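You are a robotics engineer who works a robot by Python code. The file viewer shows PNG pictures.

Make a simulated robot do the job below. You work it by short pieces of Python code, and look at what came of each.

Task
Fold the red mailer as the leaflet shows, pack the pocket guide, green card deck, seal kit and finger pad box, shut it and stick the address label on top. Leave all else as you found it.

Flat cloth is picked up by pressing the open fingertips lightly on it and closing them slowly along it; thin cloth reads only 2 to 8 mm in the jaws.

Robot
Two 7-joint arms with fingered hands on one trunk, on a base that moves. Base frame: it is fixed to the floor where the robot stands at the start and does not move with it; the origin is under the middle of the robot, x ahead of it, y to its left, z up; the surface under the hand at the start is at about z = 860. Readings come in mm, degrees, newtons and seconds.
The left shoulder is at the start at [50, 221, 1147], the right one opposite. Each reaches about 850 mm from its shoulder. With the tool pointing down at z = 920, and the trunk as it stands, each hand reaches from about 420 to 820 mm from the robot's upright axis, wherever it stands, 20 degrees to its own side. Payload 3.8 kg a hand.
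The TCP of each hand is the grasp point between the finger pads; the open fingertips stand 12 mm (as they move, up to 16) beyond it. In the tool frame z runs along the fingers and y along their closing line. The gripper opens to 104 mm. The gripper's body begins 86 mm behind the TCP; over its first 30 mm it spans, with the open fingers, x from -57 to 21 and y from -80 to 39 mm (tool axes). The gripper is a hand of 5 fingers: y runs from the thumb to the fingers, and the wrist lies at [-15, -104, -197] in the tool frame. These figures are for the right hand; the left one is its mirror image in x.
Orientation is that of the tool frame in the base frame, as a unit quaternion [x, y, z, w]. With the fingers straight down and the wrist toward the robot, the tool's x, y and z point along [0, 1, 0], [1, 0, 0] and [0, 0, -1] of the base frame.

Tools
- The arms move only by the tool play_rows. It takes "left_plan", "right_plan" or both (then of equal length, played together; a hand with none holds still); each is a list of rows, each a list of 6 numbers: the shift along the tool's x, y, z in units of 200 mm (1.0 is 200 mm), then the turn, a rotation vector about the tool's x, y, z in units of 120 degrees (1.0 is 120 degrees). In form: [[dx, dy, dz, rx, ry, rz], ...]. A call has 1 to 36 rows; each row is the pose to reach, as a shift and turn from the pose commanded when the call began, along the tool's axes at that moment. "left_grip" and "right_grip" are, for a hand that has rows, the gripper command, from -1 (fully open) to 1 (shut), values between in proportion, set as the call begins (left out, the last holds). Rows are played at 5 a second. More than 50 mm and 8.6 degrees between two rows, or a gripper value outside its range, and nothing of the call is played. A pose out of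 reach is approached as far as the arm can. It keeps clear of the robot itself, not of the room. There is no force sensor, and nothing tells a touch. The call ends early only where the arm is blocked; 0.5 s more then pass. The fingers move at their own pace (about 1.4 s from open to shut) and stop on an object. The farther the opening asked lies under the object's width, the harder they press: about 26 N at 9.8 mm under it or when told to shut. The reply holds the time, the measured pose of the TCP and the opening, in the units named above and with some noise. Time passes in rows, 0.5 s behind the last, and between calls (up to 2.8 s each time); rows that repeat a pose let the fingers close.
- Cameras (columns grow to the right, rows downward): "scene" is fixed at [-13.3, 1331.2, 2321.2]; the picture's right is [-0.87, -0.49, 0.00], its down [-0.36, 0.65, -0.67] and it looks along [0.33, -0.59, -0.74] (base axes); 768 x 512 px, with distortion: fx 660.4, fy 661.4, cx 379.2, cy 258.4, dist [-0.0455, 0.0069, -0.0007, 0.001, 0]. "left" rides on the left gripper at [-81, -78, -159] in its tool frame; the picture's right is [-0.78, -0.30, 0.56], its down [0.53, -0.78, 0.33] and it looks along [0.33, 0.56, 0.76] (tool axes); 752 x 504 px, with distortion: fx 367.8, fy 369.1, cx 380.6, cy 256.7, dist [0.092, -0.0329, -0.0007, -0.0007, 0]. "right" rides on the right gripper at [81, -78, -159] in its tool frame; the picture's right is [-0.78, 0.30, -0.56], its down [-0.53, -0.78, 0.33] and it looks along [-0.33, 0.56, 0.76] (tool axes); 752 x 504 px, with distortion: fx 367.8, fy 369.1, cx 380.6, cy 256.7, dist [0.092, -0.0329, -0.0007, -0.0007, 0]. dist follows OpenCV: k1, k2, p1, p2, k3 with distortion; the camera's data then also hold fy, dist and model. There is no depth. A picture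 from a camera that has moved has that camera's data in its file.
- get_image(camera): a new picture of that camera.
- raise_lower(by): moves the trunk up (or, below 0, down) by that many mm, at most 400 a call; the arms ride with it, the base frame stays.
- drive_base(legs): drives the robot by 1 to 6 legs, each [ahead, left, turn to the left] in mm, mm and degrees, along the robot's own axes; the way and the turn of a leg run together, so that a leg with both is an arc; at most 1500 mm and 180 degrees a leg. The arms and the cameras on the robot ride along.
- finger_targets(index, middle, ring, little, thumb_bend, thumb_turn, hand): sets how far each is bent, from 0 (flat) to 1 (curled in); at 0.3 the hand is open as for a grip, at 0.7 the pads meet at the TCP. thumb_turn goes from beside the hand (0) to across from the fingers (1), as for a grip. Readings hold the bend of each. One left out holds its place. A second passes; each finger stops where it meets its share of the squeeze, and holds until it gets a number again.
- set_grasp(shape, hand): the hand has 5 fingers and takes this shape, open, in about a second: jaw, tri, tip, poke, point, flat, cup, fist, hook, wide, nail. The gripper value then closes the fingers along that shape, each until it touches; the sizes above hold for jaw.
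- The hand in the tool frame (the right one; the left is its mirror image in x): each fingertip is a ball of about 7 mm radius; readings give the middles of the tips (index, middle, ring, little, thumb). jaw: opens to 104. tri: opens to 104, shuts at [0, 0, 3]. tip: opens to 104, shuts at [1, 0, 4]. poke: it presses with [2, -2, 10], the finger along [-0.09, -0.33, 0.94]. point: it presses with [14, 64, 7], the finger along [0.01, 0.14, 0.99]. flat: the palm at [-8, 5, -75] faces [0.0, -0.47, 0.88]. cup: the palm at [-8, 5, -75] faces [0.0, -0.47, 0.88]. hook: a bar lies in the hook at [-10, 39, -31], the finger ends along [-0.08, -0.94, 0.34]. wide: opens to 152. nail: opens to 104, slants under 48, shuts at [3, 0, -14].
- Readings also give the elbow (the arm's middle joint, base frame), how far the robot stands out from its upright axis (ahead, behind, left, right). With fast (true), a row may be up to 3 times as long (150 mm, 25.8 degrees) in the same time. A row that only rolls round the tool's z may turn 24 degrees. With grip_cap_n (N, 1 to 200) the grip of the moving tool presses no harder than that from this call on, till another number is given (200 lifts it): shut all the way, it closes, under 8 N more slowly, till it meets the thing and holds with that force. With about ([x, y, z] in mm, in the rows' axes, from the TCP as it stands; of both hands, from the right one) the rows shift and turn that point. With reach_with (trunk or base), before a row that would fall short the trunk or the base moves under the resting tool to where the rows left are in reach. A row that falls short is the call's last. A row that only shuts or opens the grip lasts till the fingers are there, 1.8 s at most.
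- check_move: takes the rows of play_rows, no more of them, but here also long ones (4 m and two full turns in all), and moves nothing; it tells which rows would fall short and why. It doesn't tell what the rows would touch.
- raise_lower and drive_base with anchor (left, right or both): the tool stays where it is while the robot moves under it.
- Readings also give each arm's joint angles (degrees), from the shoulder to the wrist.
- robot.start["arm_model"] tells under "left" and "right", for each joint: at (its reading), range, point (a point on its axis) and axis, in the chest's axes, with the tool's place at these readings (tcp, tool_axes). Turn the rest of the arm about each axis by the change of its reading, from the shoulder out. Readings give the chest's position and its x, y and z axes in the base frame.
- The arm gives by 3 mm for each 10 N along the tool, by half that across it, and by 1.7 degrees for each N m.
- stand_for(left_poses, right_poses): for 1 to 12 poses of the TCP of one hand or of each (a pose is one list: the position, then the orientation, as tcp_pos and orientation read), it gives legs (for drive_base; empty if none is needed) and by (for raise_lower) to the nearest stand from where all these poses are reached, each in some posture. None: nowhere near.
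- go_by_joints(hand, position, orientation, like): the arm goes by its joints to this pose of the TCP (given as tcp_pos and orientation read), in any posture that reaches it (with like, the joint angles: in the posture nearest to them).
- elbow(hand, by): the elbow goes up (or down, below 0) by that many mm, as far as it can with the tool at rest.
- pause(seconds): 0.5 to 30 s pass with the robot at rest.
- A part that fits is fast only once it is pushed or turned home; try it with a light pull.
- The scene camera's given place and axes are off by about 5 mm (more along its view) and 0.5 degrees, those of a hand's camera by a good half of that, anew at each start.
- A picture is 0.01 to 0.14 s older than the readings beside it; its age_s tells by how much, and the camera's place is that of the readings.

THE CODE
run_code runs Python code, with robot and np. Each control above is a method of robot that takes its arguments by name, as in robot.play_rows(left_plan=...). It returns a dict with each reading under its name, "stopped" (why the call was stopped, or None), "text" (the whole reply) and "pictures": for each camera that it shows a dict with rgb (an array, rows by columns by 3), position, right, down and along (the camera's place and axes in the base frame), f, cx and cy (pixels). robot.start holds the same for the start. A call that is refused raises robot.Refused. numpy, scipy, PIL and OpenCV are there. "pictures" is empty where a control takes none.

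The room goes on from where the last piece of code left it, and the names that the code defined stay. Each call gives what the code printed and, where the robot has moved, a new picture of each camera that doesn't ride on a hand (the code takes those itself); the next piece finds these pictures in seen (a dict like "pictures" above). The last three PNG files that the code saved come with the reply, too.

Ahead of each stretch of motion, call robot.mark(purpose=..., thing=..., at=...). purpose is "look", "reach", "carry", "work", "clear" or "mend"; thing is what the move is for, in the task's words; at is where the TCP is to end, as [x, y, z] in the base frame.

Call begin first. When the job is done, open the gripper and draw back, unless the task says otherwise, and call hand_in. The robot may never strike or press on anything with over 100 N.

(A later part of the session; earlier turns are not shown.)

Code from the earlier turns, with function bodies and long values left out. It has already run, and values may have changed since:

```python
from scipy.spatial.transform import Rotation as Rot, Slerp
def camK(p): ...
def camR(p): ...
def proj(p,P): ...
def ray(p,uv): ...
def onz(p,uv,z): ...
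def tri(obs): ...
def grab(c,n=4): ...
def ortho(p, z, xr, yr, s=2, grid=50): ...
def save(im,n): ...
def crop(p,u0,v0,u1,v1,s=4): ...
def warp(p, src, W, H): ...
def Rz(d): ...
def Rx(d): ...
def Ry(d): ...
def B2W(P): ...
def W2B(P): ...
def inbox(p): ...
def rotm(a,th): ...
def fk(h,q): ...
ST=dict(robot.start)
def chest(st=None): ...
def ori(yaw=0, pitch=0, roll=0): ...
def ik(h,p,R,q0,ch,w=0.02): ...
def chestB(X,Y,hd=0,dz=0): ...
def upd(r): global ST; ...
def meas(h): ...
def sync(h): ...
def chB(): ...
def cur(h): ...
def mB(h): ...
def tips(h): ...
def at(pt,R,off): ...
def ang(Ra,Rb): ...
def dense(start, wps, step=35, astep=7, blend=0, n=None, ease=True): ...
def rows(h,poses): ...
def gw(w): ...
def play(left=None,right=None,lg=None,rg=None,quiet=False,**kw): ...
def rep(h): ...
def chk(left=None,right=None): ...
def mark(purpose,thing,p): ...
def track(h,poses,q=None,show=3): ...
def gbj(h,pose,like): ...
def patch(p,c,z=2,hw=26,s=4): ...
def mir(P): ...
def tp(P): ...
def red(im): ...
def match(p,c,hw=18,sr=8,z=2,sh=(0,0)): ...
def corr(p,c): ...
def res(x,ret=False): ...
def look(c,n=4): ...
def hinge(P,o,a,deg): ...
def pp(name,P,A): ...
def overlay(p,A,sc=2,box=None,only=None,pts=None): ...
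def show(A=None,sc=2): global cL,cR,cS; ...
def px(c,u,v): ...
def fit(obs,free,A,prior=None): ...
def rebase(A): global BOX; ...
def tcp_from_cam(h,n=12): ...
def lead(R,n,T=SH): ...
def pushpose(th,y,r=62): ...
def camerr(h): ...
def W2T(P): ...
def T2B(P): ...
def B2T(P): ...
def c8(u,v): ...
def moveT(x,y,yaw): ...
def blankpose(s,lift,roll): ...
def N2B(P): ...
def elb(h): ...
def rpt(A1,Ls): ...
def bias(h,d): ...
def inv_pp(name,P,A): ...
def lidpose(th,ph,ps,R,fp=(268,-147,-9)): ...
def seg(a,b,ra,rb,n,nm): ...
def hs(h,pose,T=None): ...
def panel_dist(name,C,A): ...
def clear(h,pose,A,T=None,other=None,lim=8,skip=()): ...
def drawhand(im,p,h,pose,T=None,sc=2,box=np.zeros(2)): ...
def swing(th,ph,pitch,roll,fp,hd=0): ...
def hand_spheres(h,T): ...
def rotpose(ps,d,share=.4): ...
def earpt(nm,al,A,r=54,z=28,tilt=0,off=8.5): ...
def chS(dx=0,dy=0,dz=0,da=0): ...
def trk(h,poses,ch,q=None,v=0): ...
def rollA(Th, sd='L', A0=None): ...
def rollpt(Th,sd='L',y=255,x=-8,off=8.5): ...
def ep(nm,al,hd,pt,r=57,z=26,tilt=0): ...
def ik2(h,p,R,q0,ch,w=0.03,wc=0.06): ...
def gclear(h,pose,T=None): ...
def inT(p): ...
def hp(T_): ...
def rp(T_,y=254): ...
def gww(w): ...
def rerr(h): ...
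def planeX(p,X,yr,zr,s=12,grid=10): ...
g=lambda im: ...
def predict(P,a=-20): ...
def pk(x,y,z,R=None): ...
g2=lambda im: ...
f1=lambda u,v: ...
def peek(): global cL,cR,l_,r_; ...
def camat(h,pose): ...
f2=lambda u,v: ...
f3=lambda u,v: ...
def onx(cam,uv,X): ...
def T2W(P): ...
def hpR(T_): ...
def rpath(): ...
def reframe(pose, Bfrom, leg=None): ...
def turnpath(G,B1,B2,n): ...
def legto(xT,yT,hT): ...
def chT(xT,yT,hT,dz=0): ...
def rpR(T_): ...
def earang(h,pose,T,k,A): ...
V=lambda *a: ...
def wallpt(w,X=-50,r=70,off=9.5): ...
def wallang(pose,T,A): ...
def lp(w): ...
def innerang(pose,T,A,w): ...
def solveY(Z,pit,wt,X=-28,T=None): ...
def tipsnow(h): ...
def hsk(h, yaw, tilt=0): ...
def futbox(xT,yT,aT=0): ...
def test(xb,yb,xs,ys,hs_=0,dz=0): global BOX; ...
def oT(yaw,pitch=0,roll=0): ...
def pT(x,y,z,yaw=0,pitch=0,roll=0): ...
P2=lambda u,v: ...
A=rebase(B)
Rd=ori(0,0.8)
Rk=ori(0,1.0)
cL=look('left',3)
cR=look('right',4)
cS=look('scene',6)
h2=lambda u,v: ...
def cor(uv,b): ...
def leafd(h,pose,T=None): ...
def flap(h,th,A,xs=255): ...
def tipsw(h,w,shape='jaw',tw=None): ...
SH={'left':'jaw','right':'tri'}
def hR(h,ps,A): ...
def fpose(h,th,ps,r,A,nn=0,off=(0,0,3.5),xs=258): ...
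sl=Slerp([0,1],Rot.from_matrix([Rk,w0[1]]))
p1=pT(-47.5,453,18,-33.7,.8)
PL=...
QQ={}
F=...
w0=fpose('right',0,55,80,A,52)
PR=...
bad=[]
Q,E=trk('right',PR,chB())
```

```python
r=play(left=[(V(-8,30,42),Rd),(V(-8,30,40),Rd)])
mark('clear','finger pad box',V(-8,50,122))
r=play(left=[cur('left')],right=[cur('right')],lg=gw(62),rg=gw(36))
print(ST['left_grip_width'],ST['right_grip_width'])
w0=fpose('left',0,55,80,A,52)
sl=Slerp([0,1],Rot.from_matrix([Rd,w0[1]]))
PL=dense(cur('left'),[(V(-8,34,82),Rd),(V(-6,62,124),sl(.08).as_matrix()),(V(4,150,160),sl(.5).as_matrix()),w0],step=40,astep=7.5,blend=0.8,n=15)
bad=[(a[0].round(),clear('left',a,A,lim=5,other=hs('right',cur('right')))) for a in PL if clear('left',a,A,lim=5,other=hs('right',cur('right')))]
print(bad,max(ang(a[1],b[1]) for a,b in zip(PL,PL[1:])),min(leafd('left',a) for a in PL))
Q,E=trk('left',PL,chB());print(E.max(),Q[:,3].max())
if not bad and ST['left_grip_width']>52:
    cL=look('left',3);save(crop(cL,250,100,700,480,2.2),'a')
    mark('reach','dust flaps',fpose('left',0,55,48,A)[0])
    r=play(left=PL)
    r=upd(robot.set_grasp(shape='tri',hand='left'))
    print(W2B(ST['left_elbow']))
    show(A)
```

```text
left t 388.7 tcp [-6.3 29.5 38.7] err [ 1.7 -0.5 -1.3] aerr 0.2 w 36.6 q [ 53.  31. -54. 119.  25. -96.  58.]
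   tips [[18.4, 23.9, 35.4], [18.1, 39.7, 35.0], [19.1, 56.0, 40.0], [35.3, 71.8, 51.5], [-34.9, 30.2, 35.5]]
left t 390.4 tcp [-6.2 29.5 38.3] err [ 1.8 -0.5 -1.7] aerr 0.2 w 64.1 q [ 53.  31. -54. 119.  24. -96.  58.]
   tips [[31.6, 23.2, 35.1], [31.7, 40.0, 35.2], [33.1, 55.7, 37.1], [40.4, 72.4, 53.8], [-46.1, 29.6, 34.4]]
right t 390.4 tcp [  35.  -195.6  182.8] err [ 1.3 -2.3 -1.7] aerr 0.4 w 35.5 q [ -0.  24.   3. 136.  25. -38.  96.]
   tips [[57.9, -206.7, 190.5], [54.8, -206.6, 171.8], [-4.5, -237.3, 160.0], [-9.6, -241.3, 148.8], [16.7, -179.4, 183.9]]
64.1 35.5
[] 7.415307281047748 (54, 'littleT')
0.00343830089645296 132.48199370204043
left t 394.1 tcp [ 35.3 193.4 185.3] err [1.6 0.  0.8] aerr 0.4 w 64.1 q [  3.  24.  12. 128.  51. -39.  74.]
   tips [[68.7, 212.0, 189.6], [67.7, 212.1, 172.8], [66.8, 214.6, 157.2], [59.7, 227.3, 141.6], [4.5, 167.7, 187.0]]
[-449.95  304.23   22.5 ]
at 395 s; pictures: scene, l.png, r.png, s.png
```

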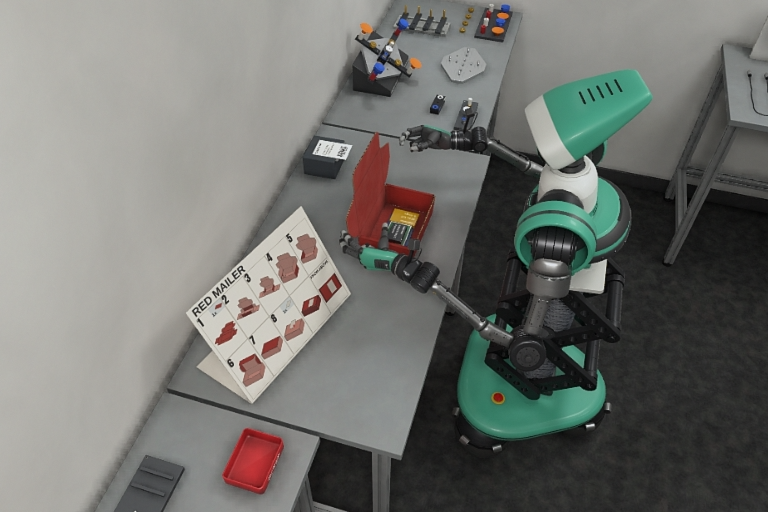

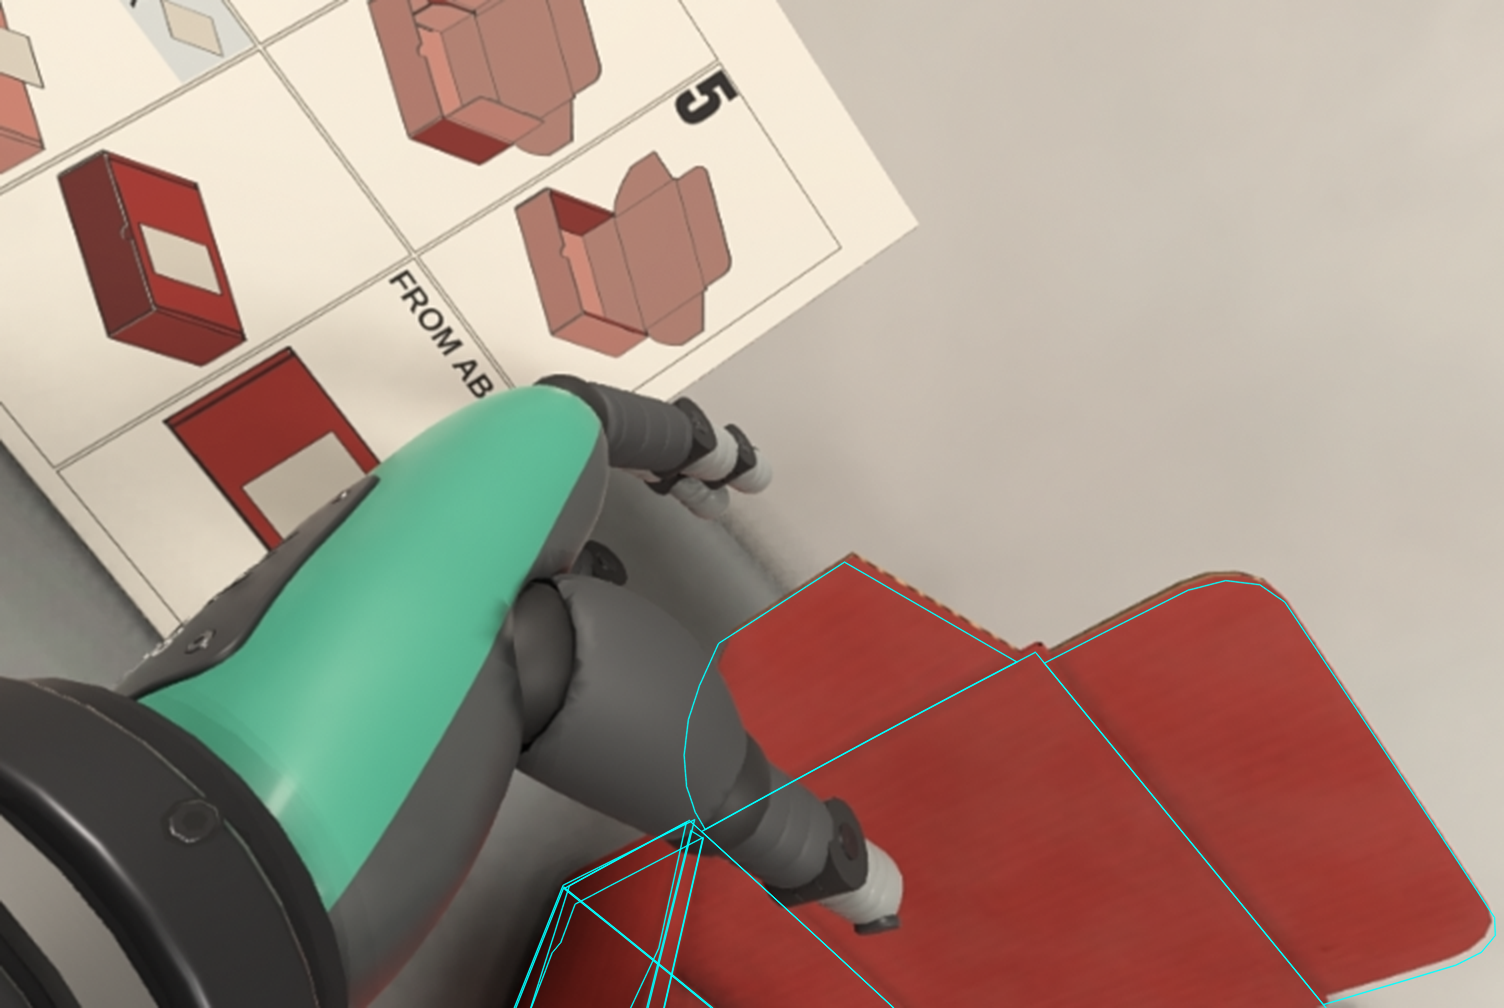

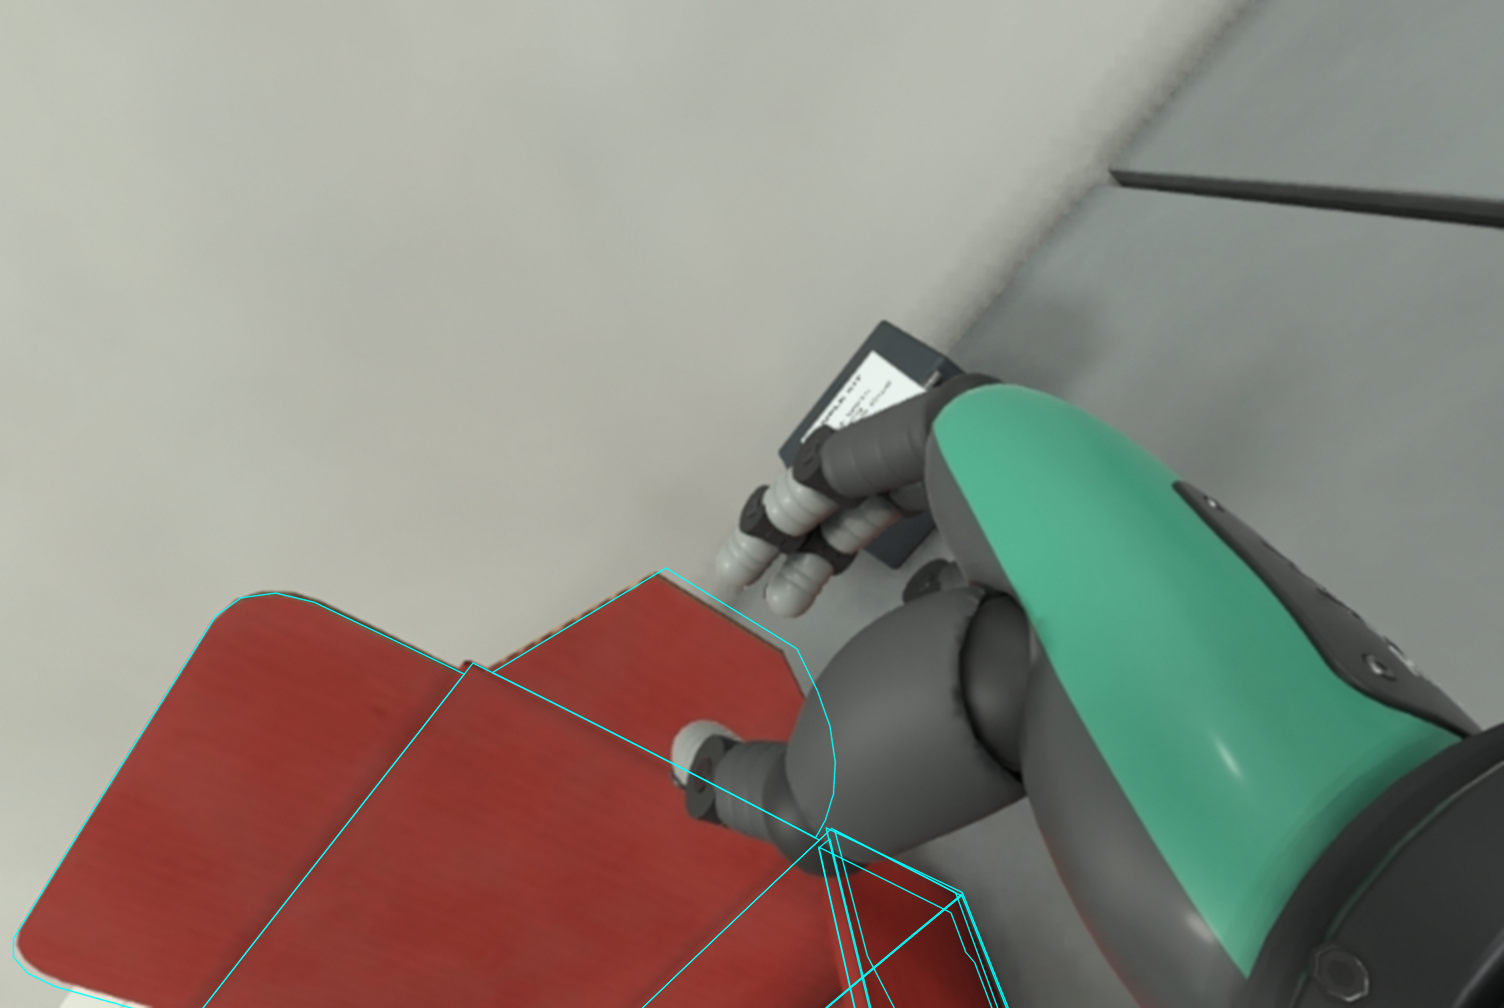

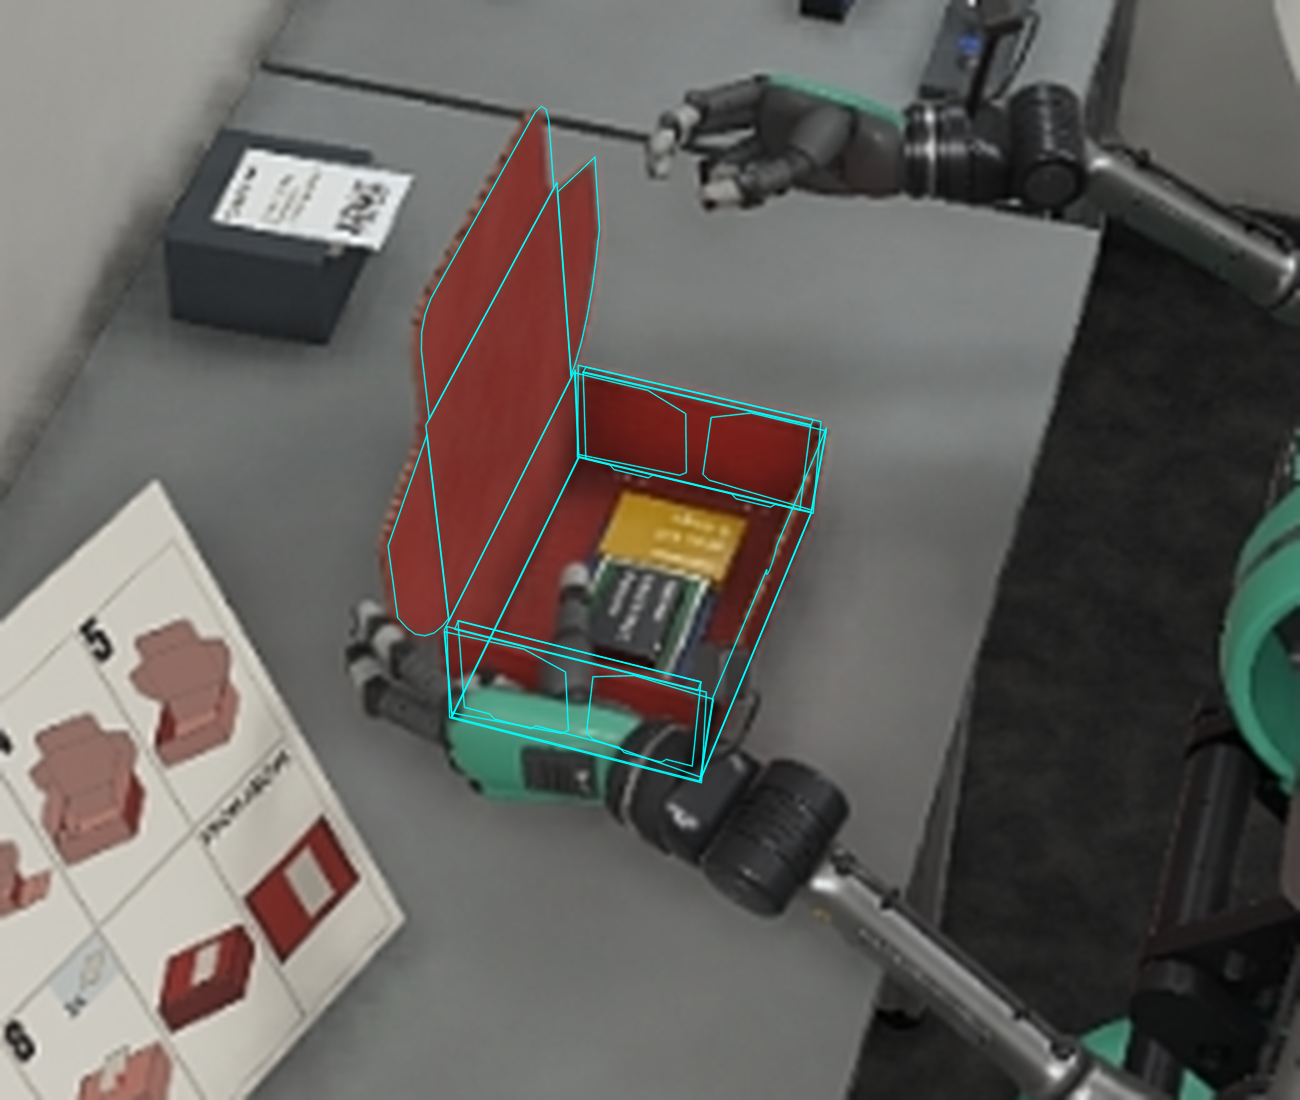

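```python
obs=[('l','dustL',(273,176.5),(852,554)),('l','dustL',(218,176.5),(722,641)),('l','lid',(303,110.5),(1041,644)),
('r','dustR',(273,-176.5),(657,573)),('r','dustR',(218,-176.5),(783,652)),('r','lid',(303,-110.5),(468,662)),
('l','tuck',[(372,-80),(372,80)],(1400,772)),('r','tuck',[(372,-80),(372,80)],(120,771)),('l','tuck',[(310,-105),(345,-105)],(1400,973)),('r','tuck',[(310,105),(345,105)],(90,992))]
B=fit(obs,['dx','dy','yaw','lid','dz'],A)
B2=fit(obs,['dy','yaw','lid','dz'],A)
X,e=tri([(inT(cL),px('l',919,224)),(inT(cS),h2(602,412))]);print(X,e)
save(overlay(cL,B,2),'l');save(overlay(cR,B,2),'r')
for h in('left','right'):print(flap(h,0,B)[0],flap(h,0,B2)[0])
```

```text
{'dx': -5.2, 'dy': 1.5, 'yaw': -0.2, 'lid': -3.7, 'dz': 2.9} res [-2.   0.4 -0.7 -0.2 -1.1 -0.1  0.  -2.4  3.6  0.8 -1.9 -0.5 -1.5 -2.6 -0.5 -0.6]
{'dy': 1.6, 'yaw': -0.3, 'lid': -1.7, 'dz': 1.9} res [-2.7 -0.1 -0.7 -2.5 -1.8  0.2  0.8 -2.6  3.8 -1.3 -1.3 -0.  -1.4 -2.6 -1.3  0.3]
[276.36 249.91 265.77] [np.float64(3.097548249599652), np.float64(0.9017260090330109)]
[ 86.85 111.63 180.41] [ 88.59 111.64 179.79]
[  85.91 -109.36  180.41] [  87.38 -109.36  179.79]
at 395 s; pictures: l.png, r.png
```

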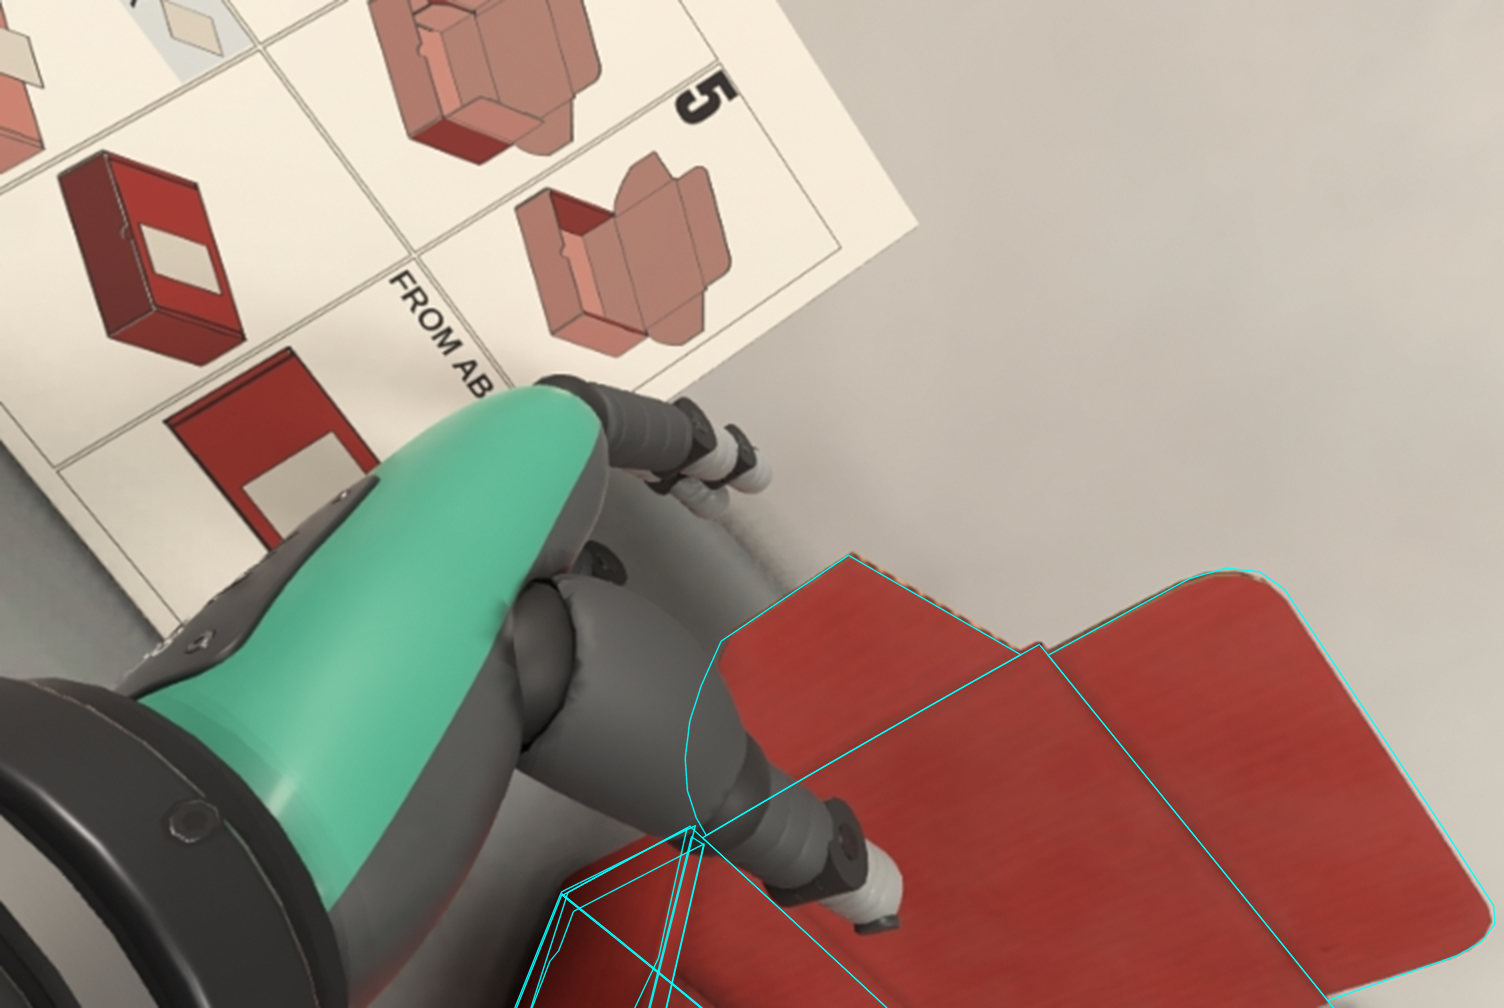

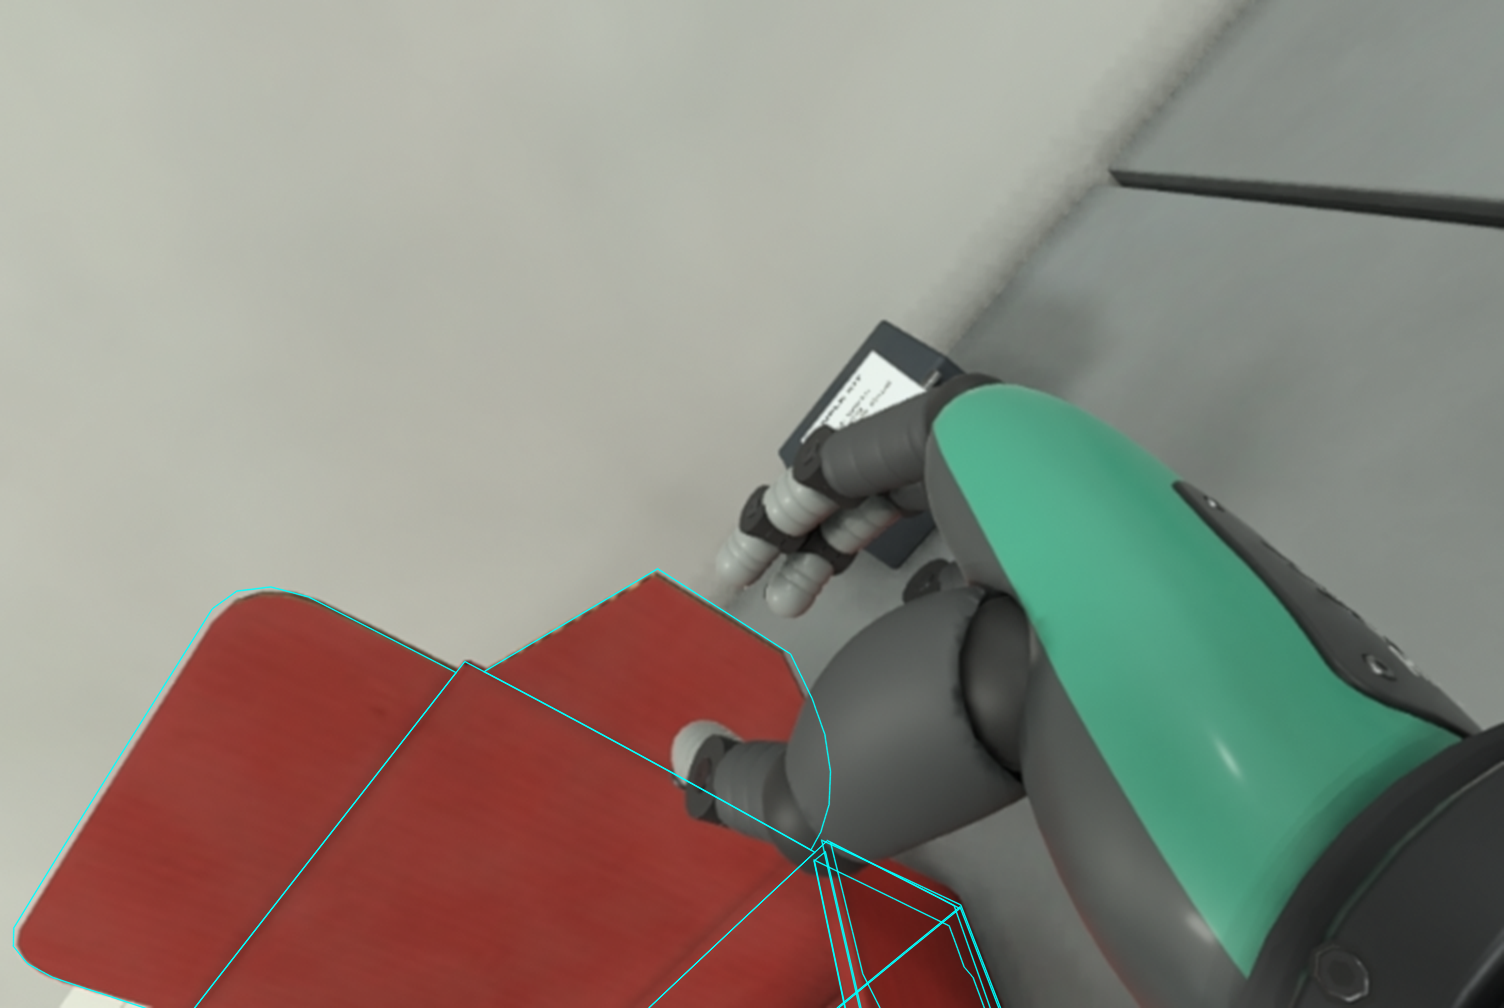

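```python
AF=dict(A,dy=1.2,dz=1.0)
OFF={'left':V(-1.2,0,0),'right':V(-1.2,1.5,1.2)}
def add(p,d): return (p[0]+d,p[1])
P={}
for h in('left','right'):
    P[h]=dense(cur(h),[add(fpose(h,0,55,r_,AF,nn),OFF[h]) for r_,nn in((76,22),(71,2),(60,0),(48,0))],step=14,blend=0.6,n=7)
    print(h,[clear(h,p,AF,tipsw(h,36,'tri'),lim=8) for p in P[h]],[leafd(h,p,tipsw(h,50,'tri'))[0] for p in P[h]] if h=='left' else '')
r=play(left=P['left'],right=P['right'],lg=gw(36),grip_cap_n=200)
show(AF)
```

```text
left [{}, {}, {}, {}, {}, {}, {}] [62, 52, 41, 31, 25, 28, 32]
right [{}, {}, {}, {}, {}, {}, {}] 
left t 396.9 tcp [ 88.  163.8 182.1] err [3.6 1.2 0.1] aerr 0.4 w 35.9 q [ 14.  20.   3. 120.  42. -39.  76.]
   tips [[111.2, 175.1, 189.9], [109.7, 175.7, 172.4], [49.3, 205.5, 160.3], [43.7, 210.3, 148.3], [69.4, 147.0, 182.9]]
right t 396.9 tcp [  86.3 -163.7  182.8] err [ 1.9 -5.1 -0.4] aerr 0.4 w 34.7 q [ 12.  18.  -5. 126.  19. -39.  95.]
   tips [[109.2, -174.8, 190.5], [108.4, -174.5, 172.6], [46.8, -205.4, 160.0], [41.7, -209.4, 148.8], [67.5, -146.2, 183.5]]
at 397 s; pictures: scene, l.png, r.png, s.png
```

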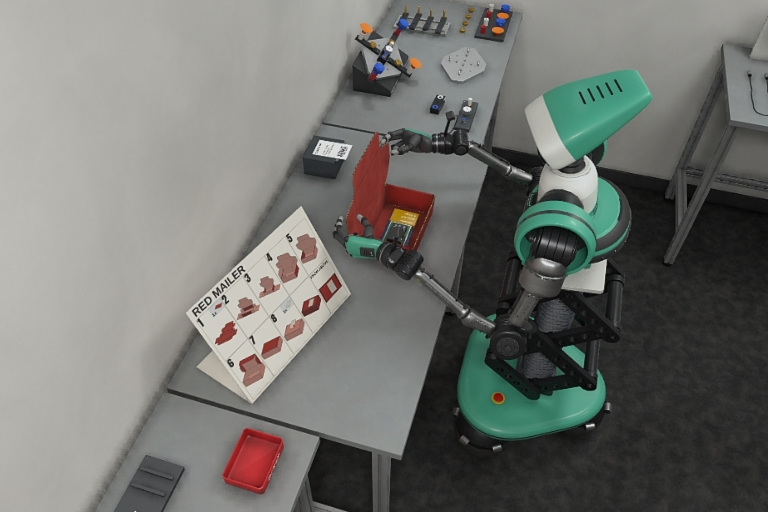

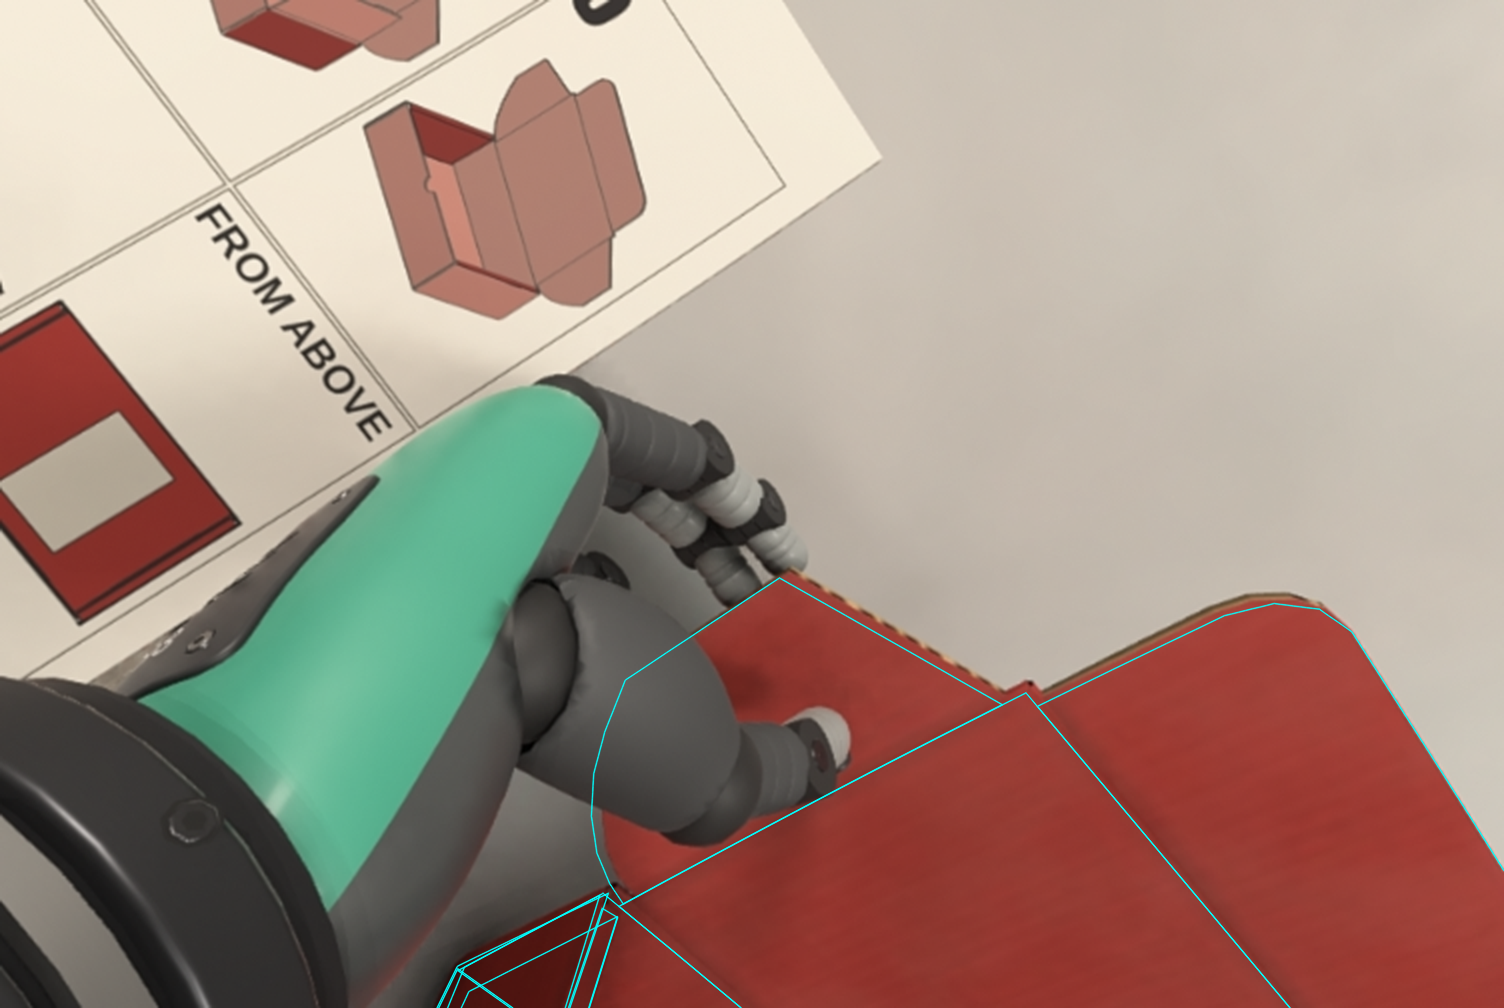

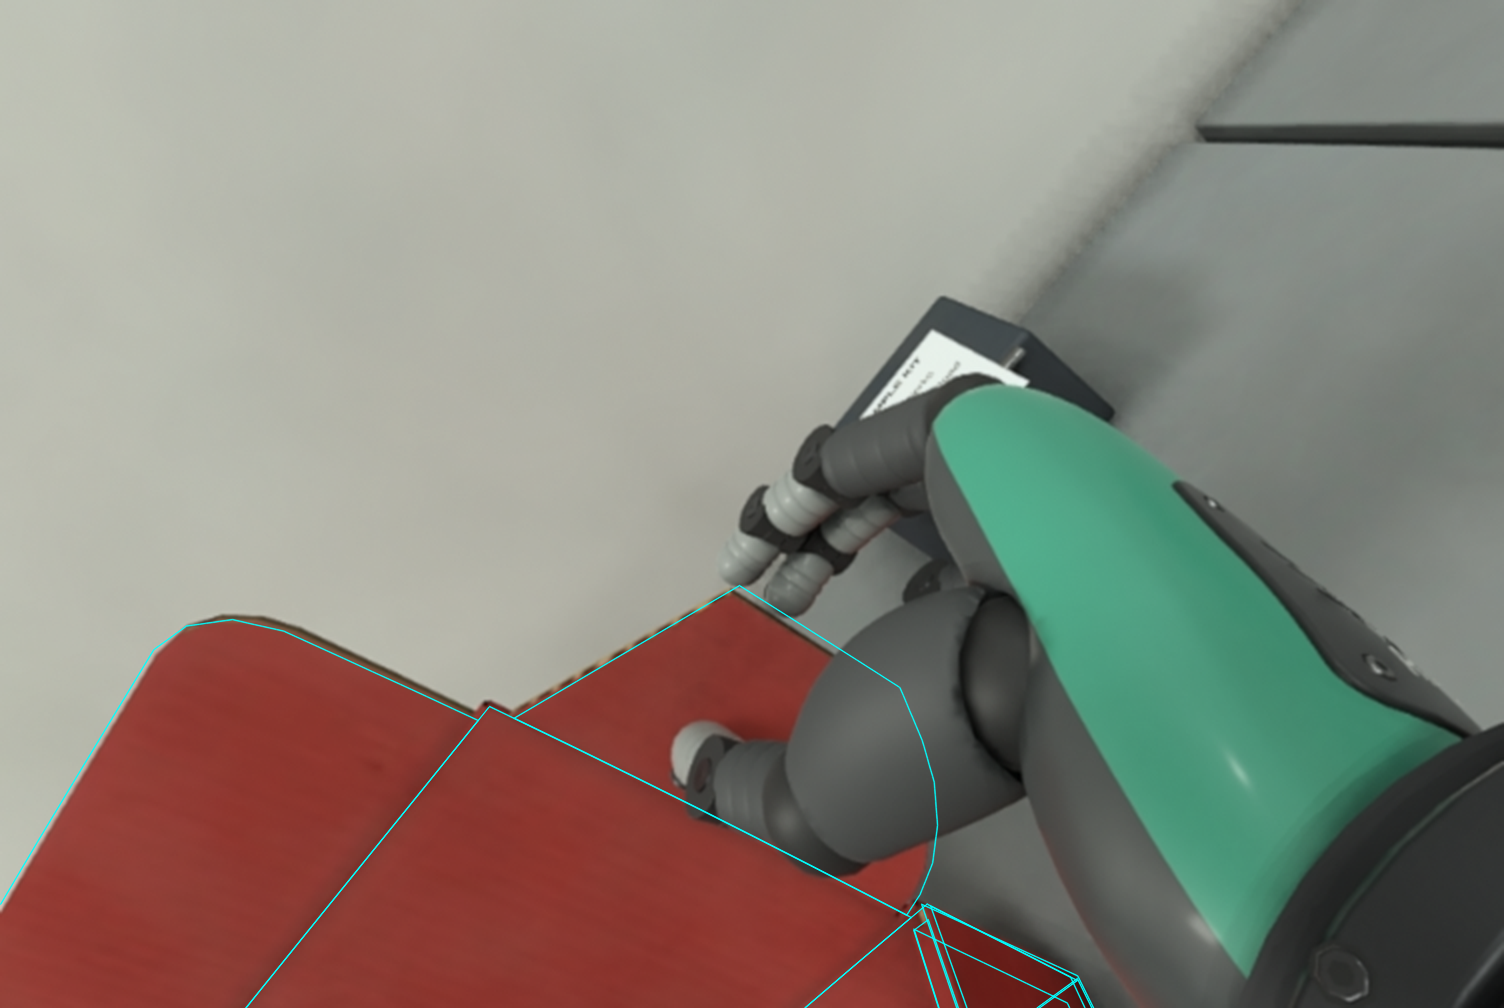

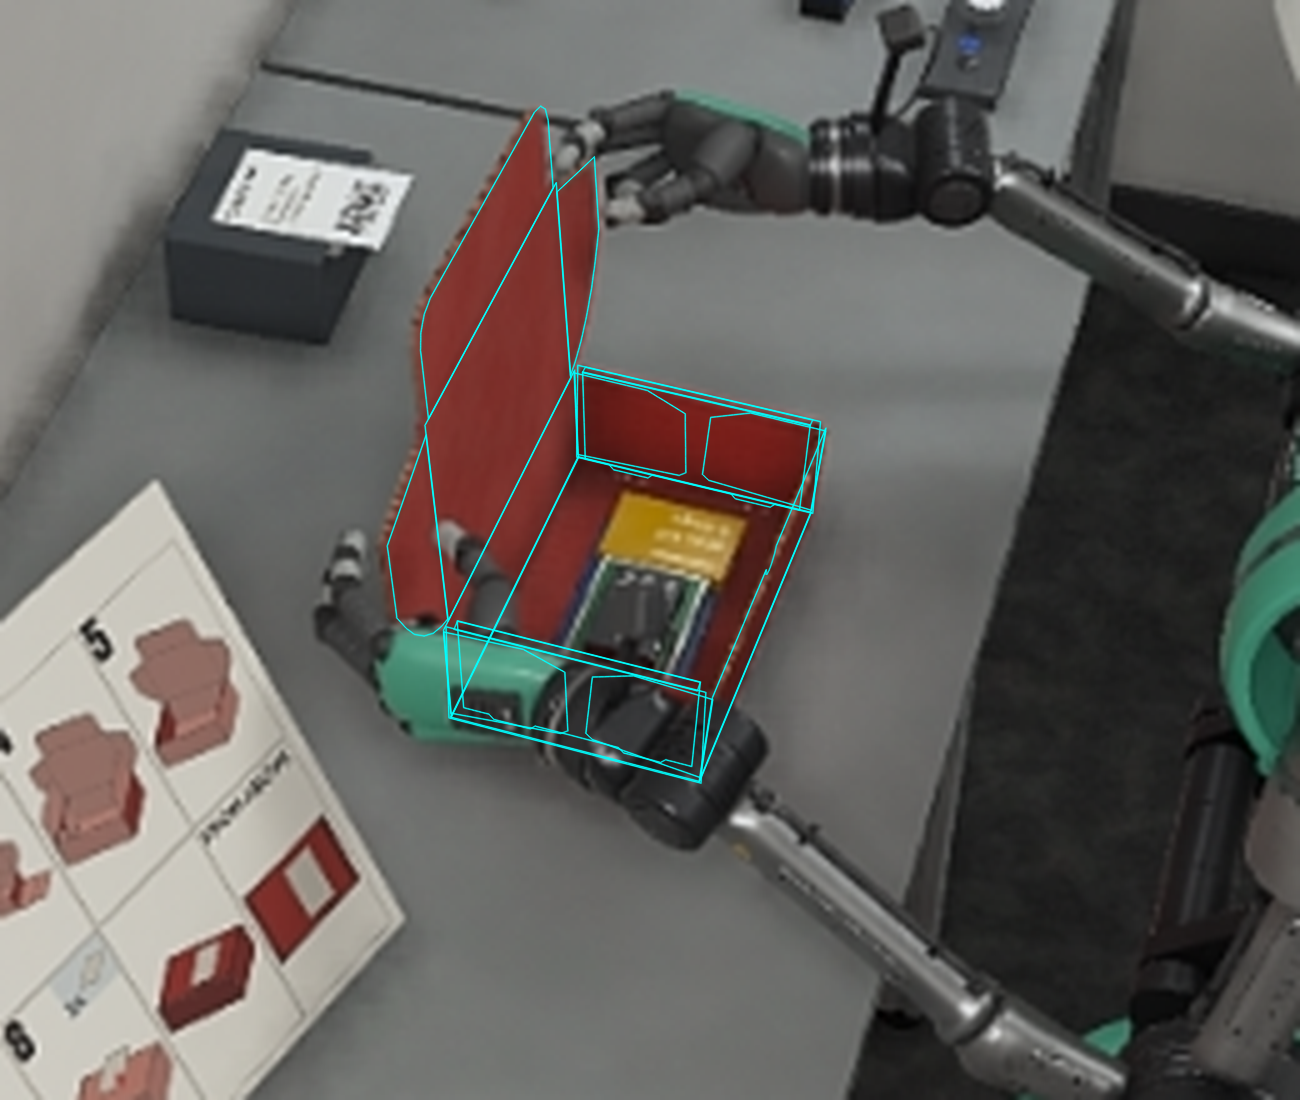

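```python
pl=add(cur('left'),V(-2.5,-2.5,-2));pr=add(cur('right'),V(-1,4,-2))
r=play(left=[pl],right=[pr],lg=1,rg=1)
print(ST['left_fingertips'],ST['right_fingertips'])
show(AF)
```

```text
left t 397.5 tcp [ 84.9 159.5 180.4] err [ 3.  -0.6  0.4] aerr 0.4 w 26.8 q [ 13.  20.   3. 120.  42. -39.  76.]
   tips [[103.2, 166.7, 188.6], [102.9, 167.8, 170.2], [46.2, 201.3, 158.4], [40.7, 206.1, 146.5], [70.4, 145.1, 181.1]]
right t 397.5 tcp [  84.  -158.8  180.5] err [ 0.6 -4.1 -0.7] aerr 0.4 w 24.5 q [ 12.  19.  -6. 126.  18. -39.  96.]
   tips [[102.5, -166.7, 188.7], [102.0, -167.1, 170.9], [44.5, -200.5, 157.7], [39.4, -204.5, 146.5], [69.5, -144.6, 181.5]]
[[-9.3, 18.7, 4.3], [9.1, 20.0, 3.9], [24.5, -6.5, -55.5], [36.8, -7.7, -62.1], [0.1, -20.1, 3.5]] [[9.4, 19.2, 4.0], [-8.4, 20.0, 4.0], [-25.2, -6.8, -56.0], [-36.7, -8.0, -61.8], [0.0, -20.0, 3.2]]
at 398 s; pictures: scene, l.png, r.png, s.png
```

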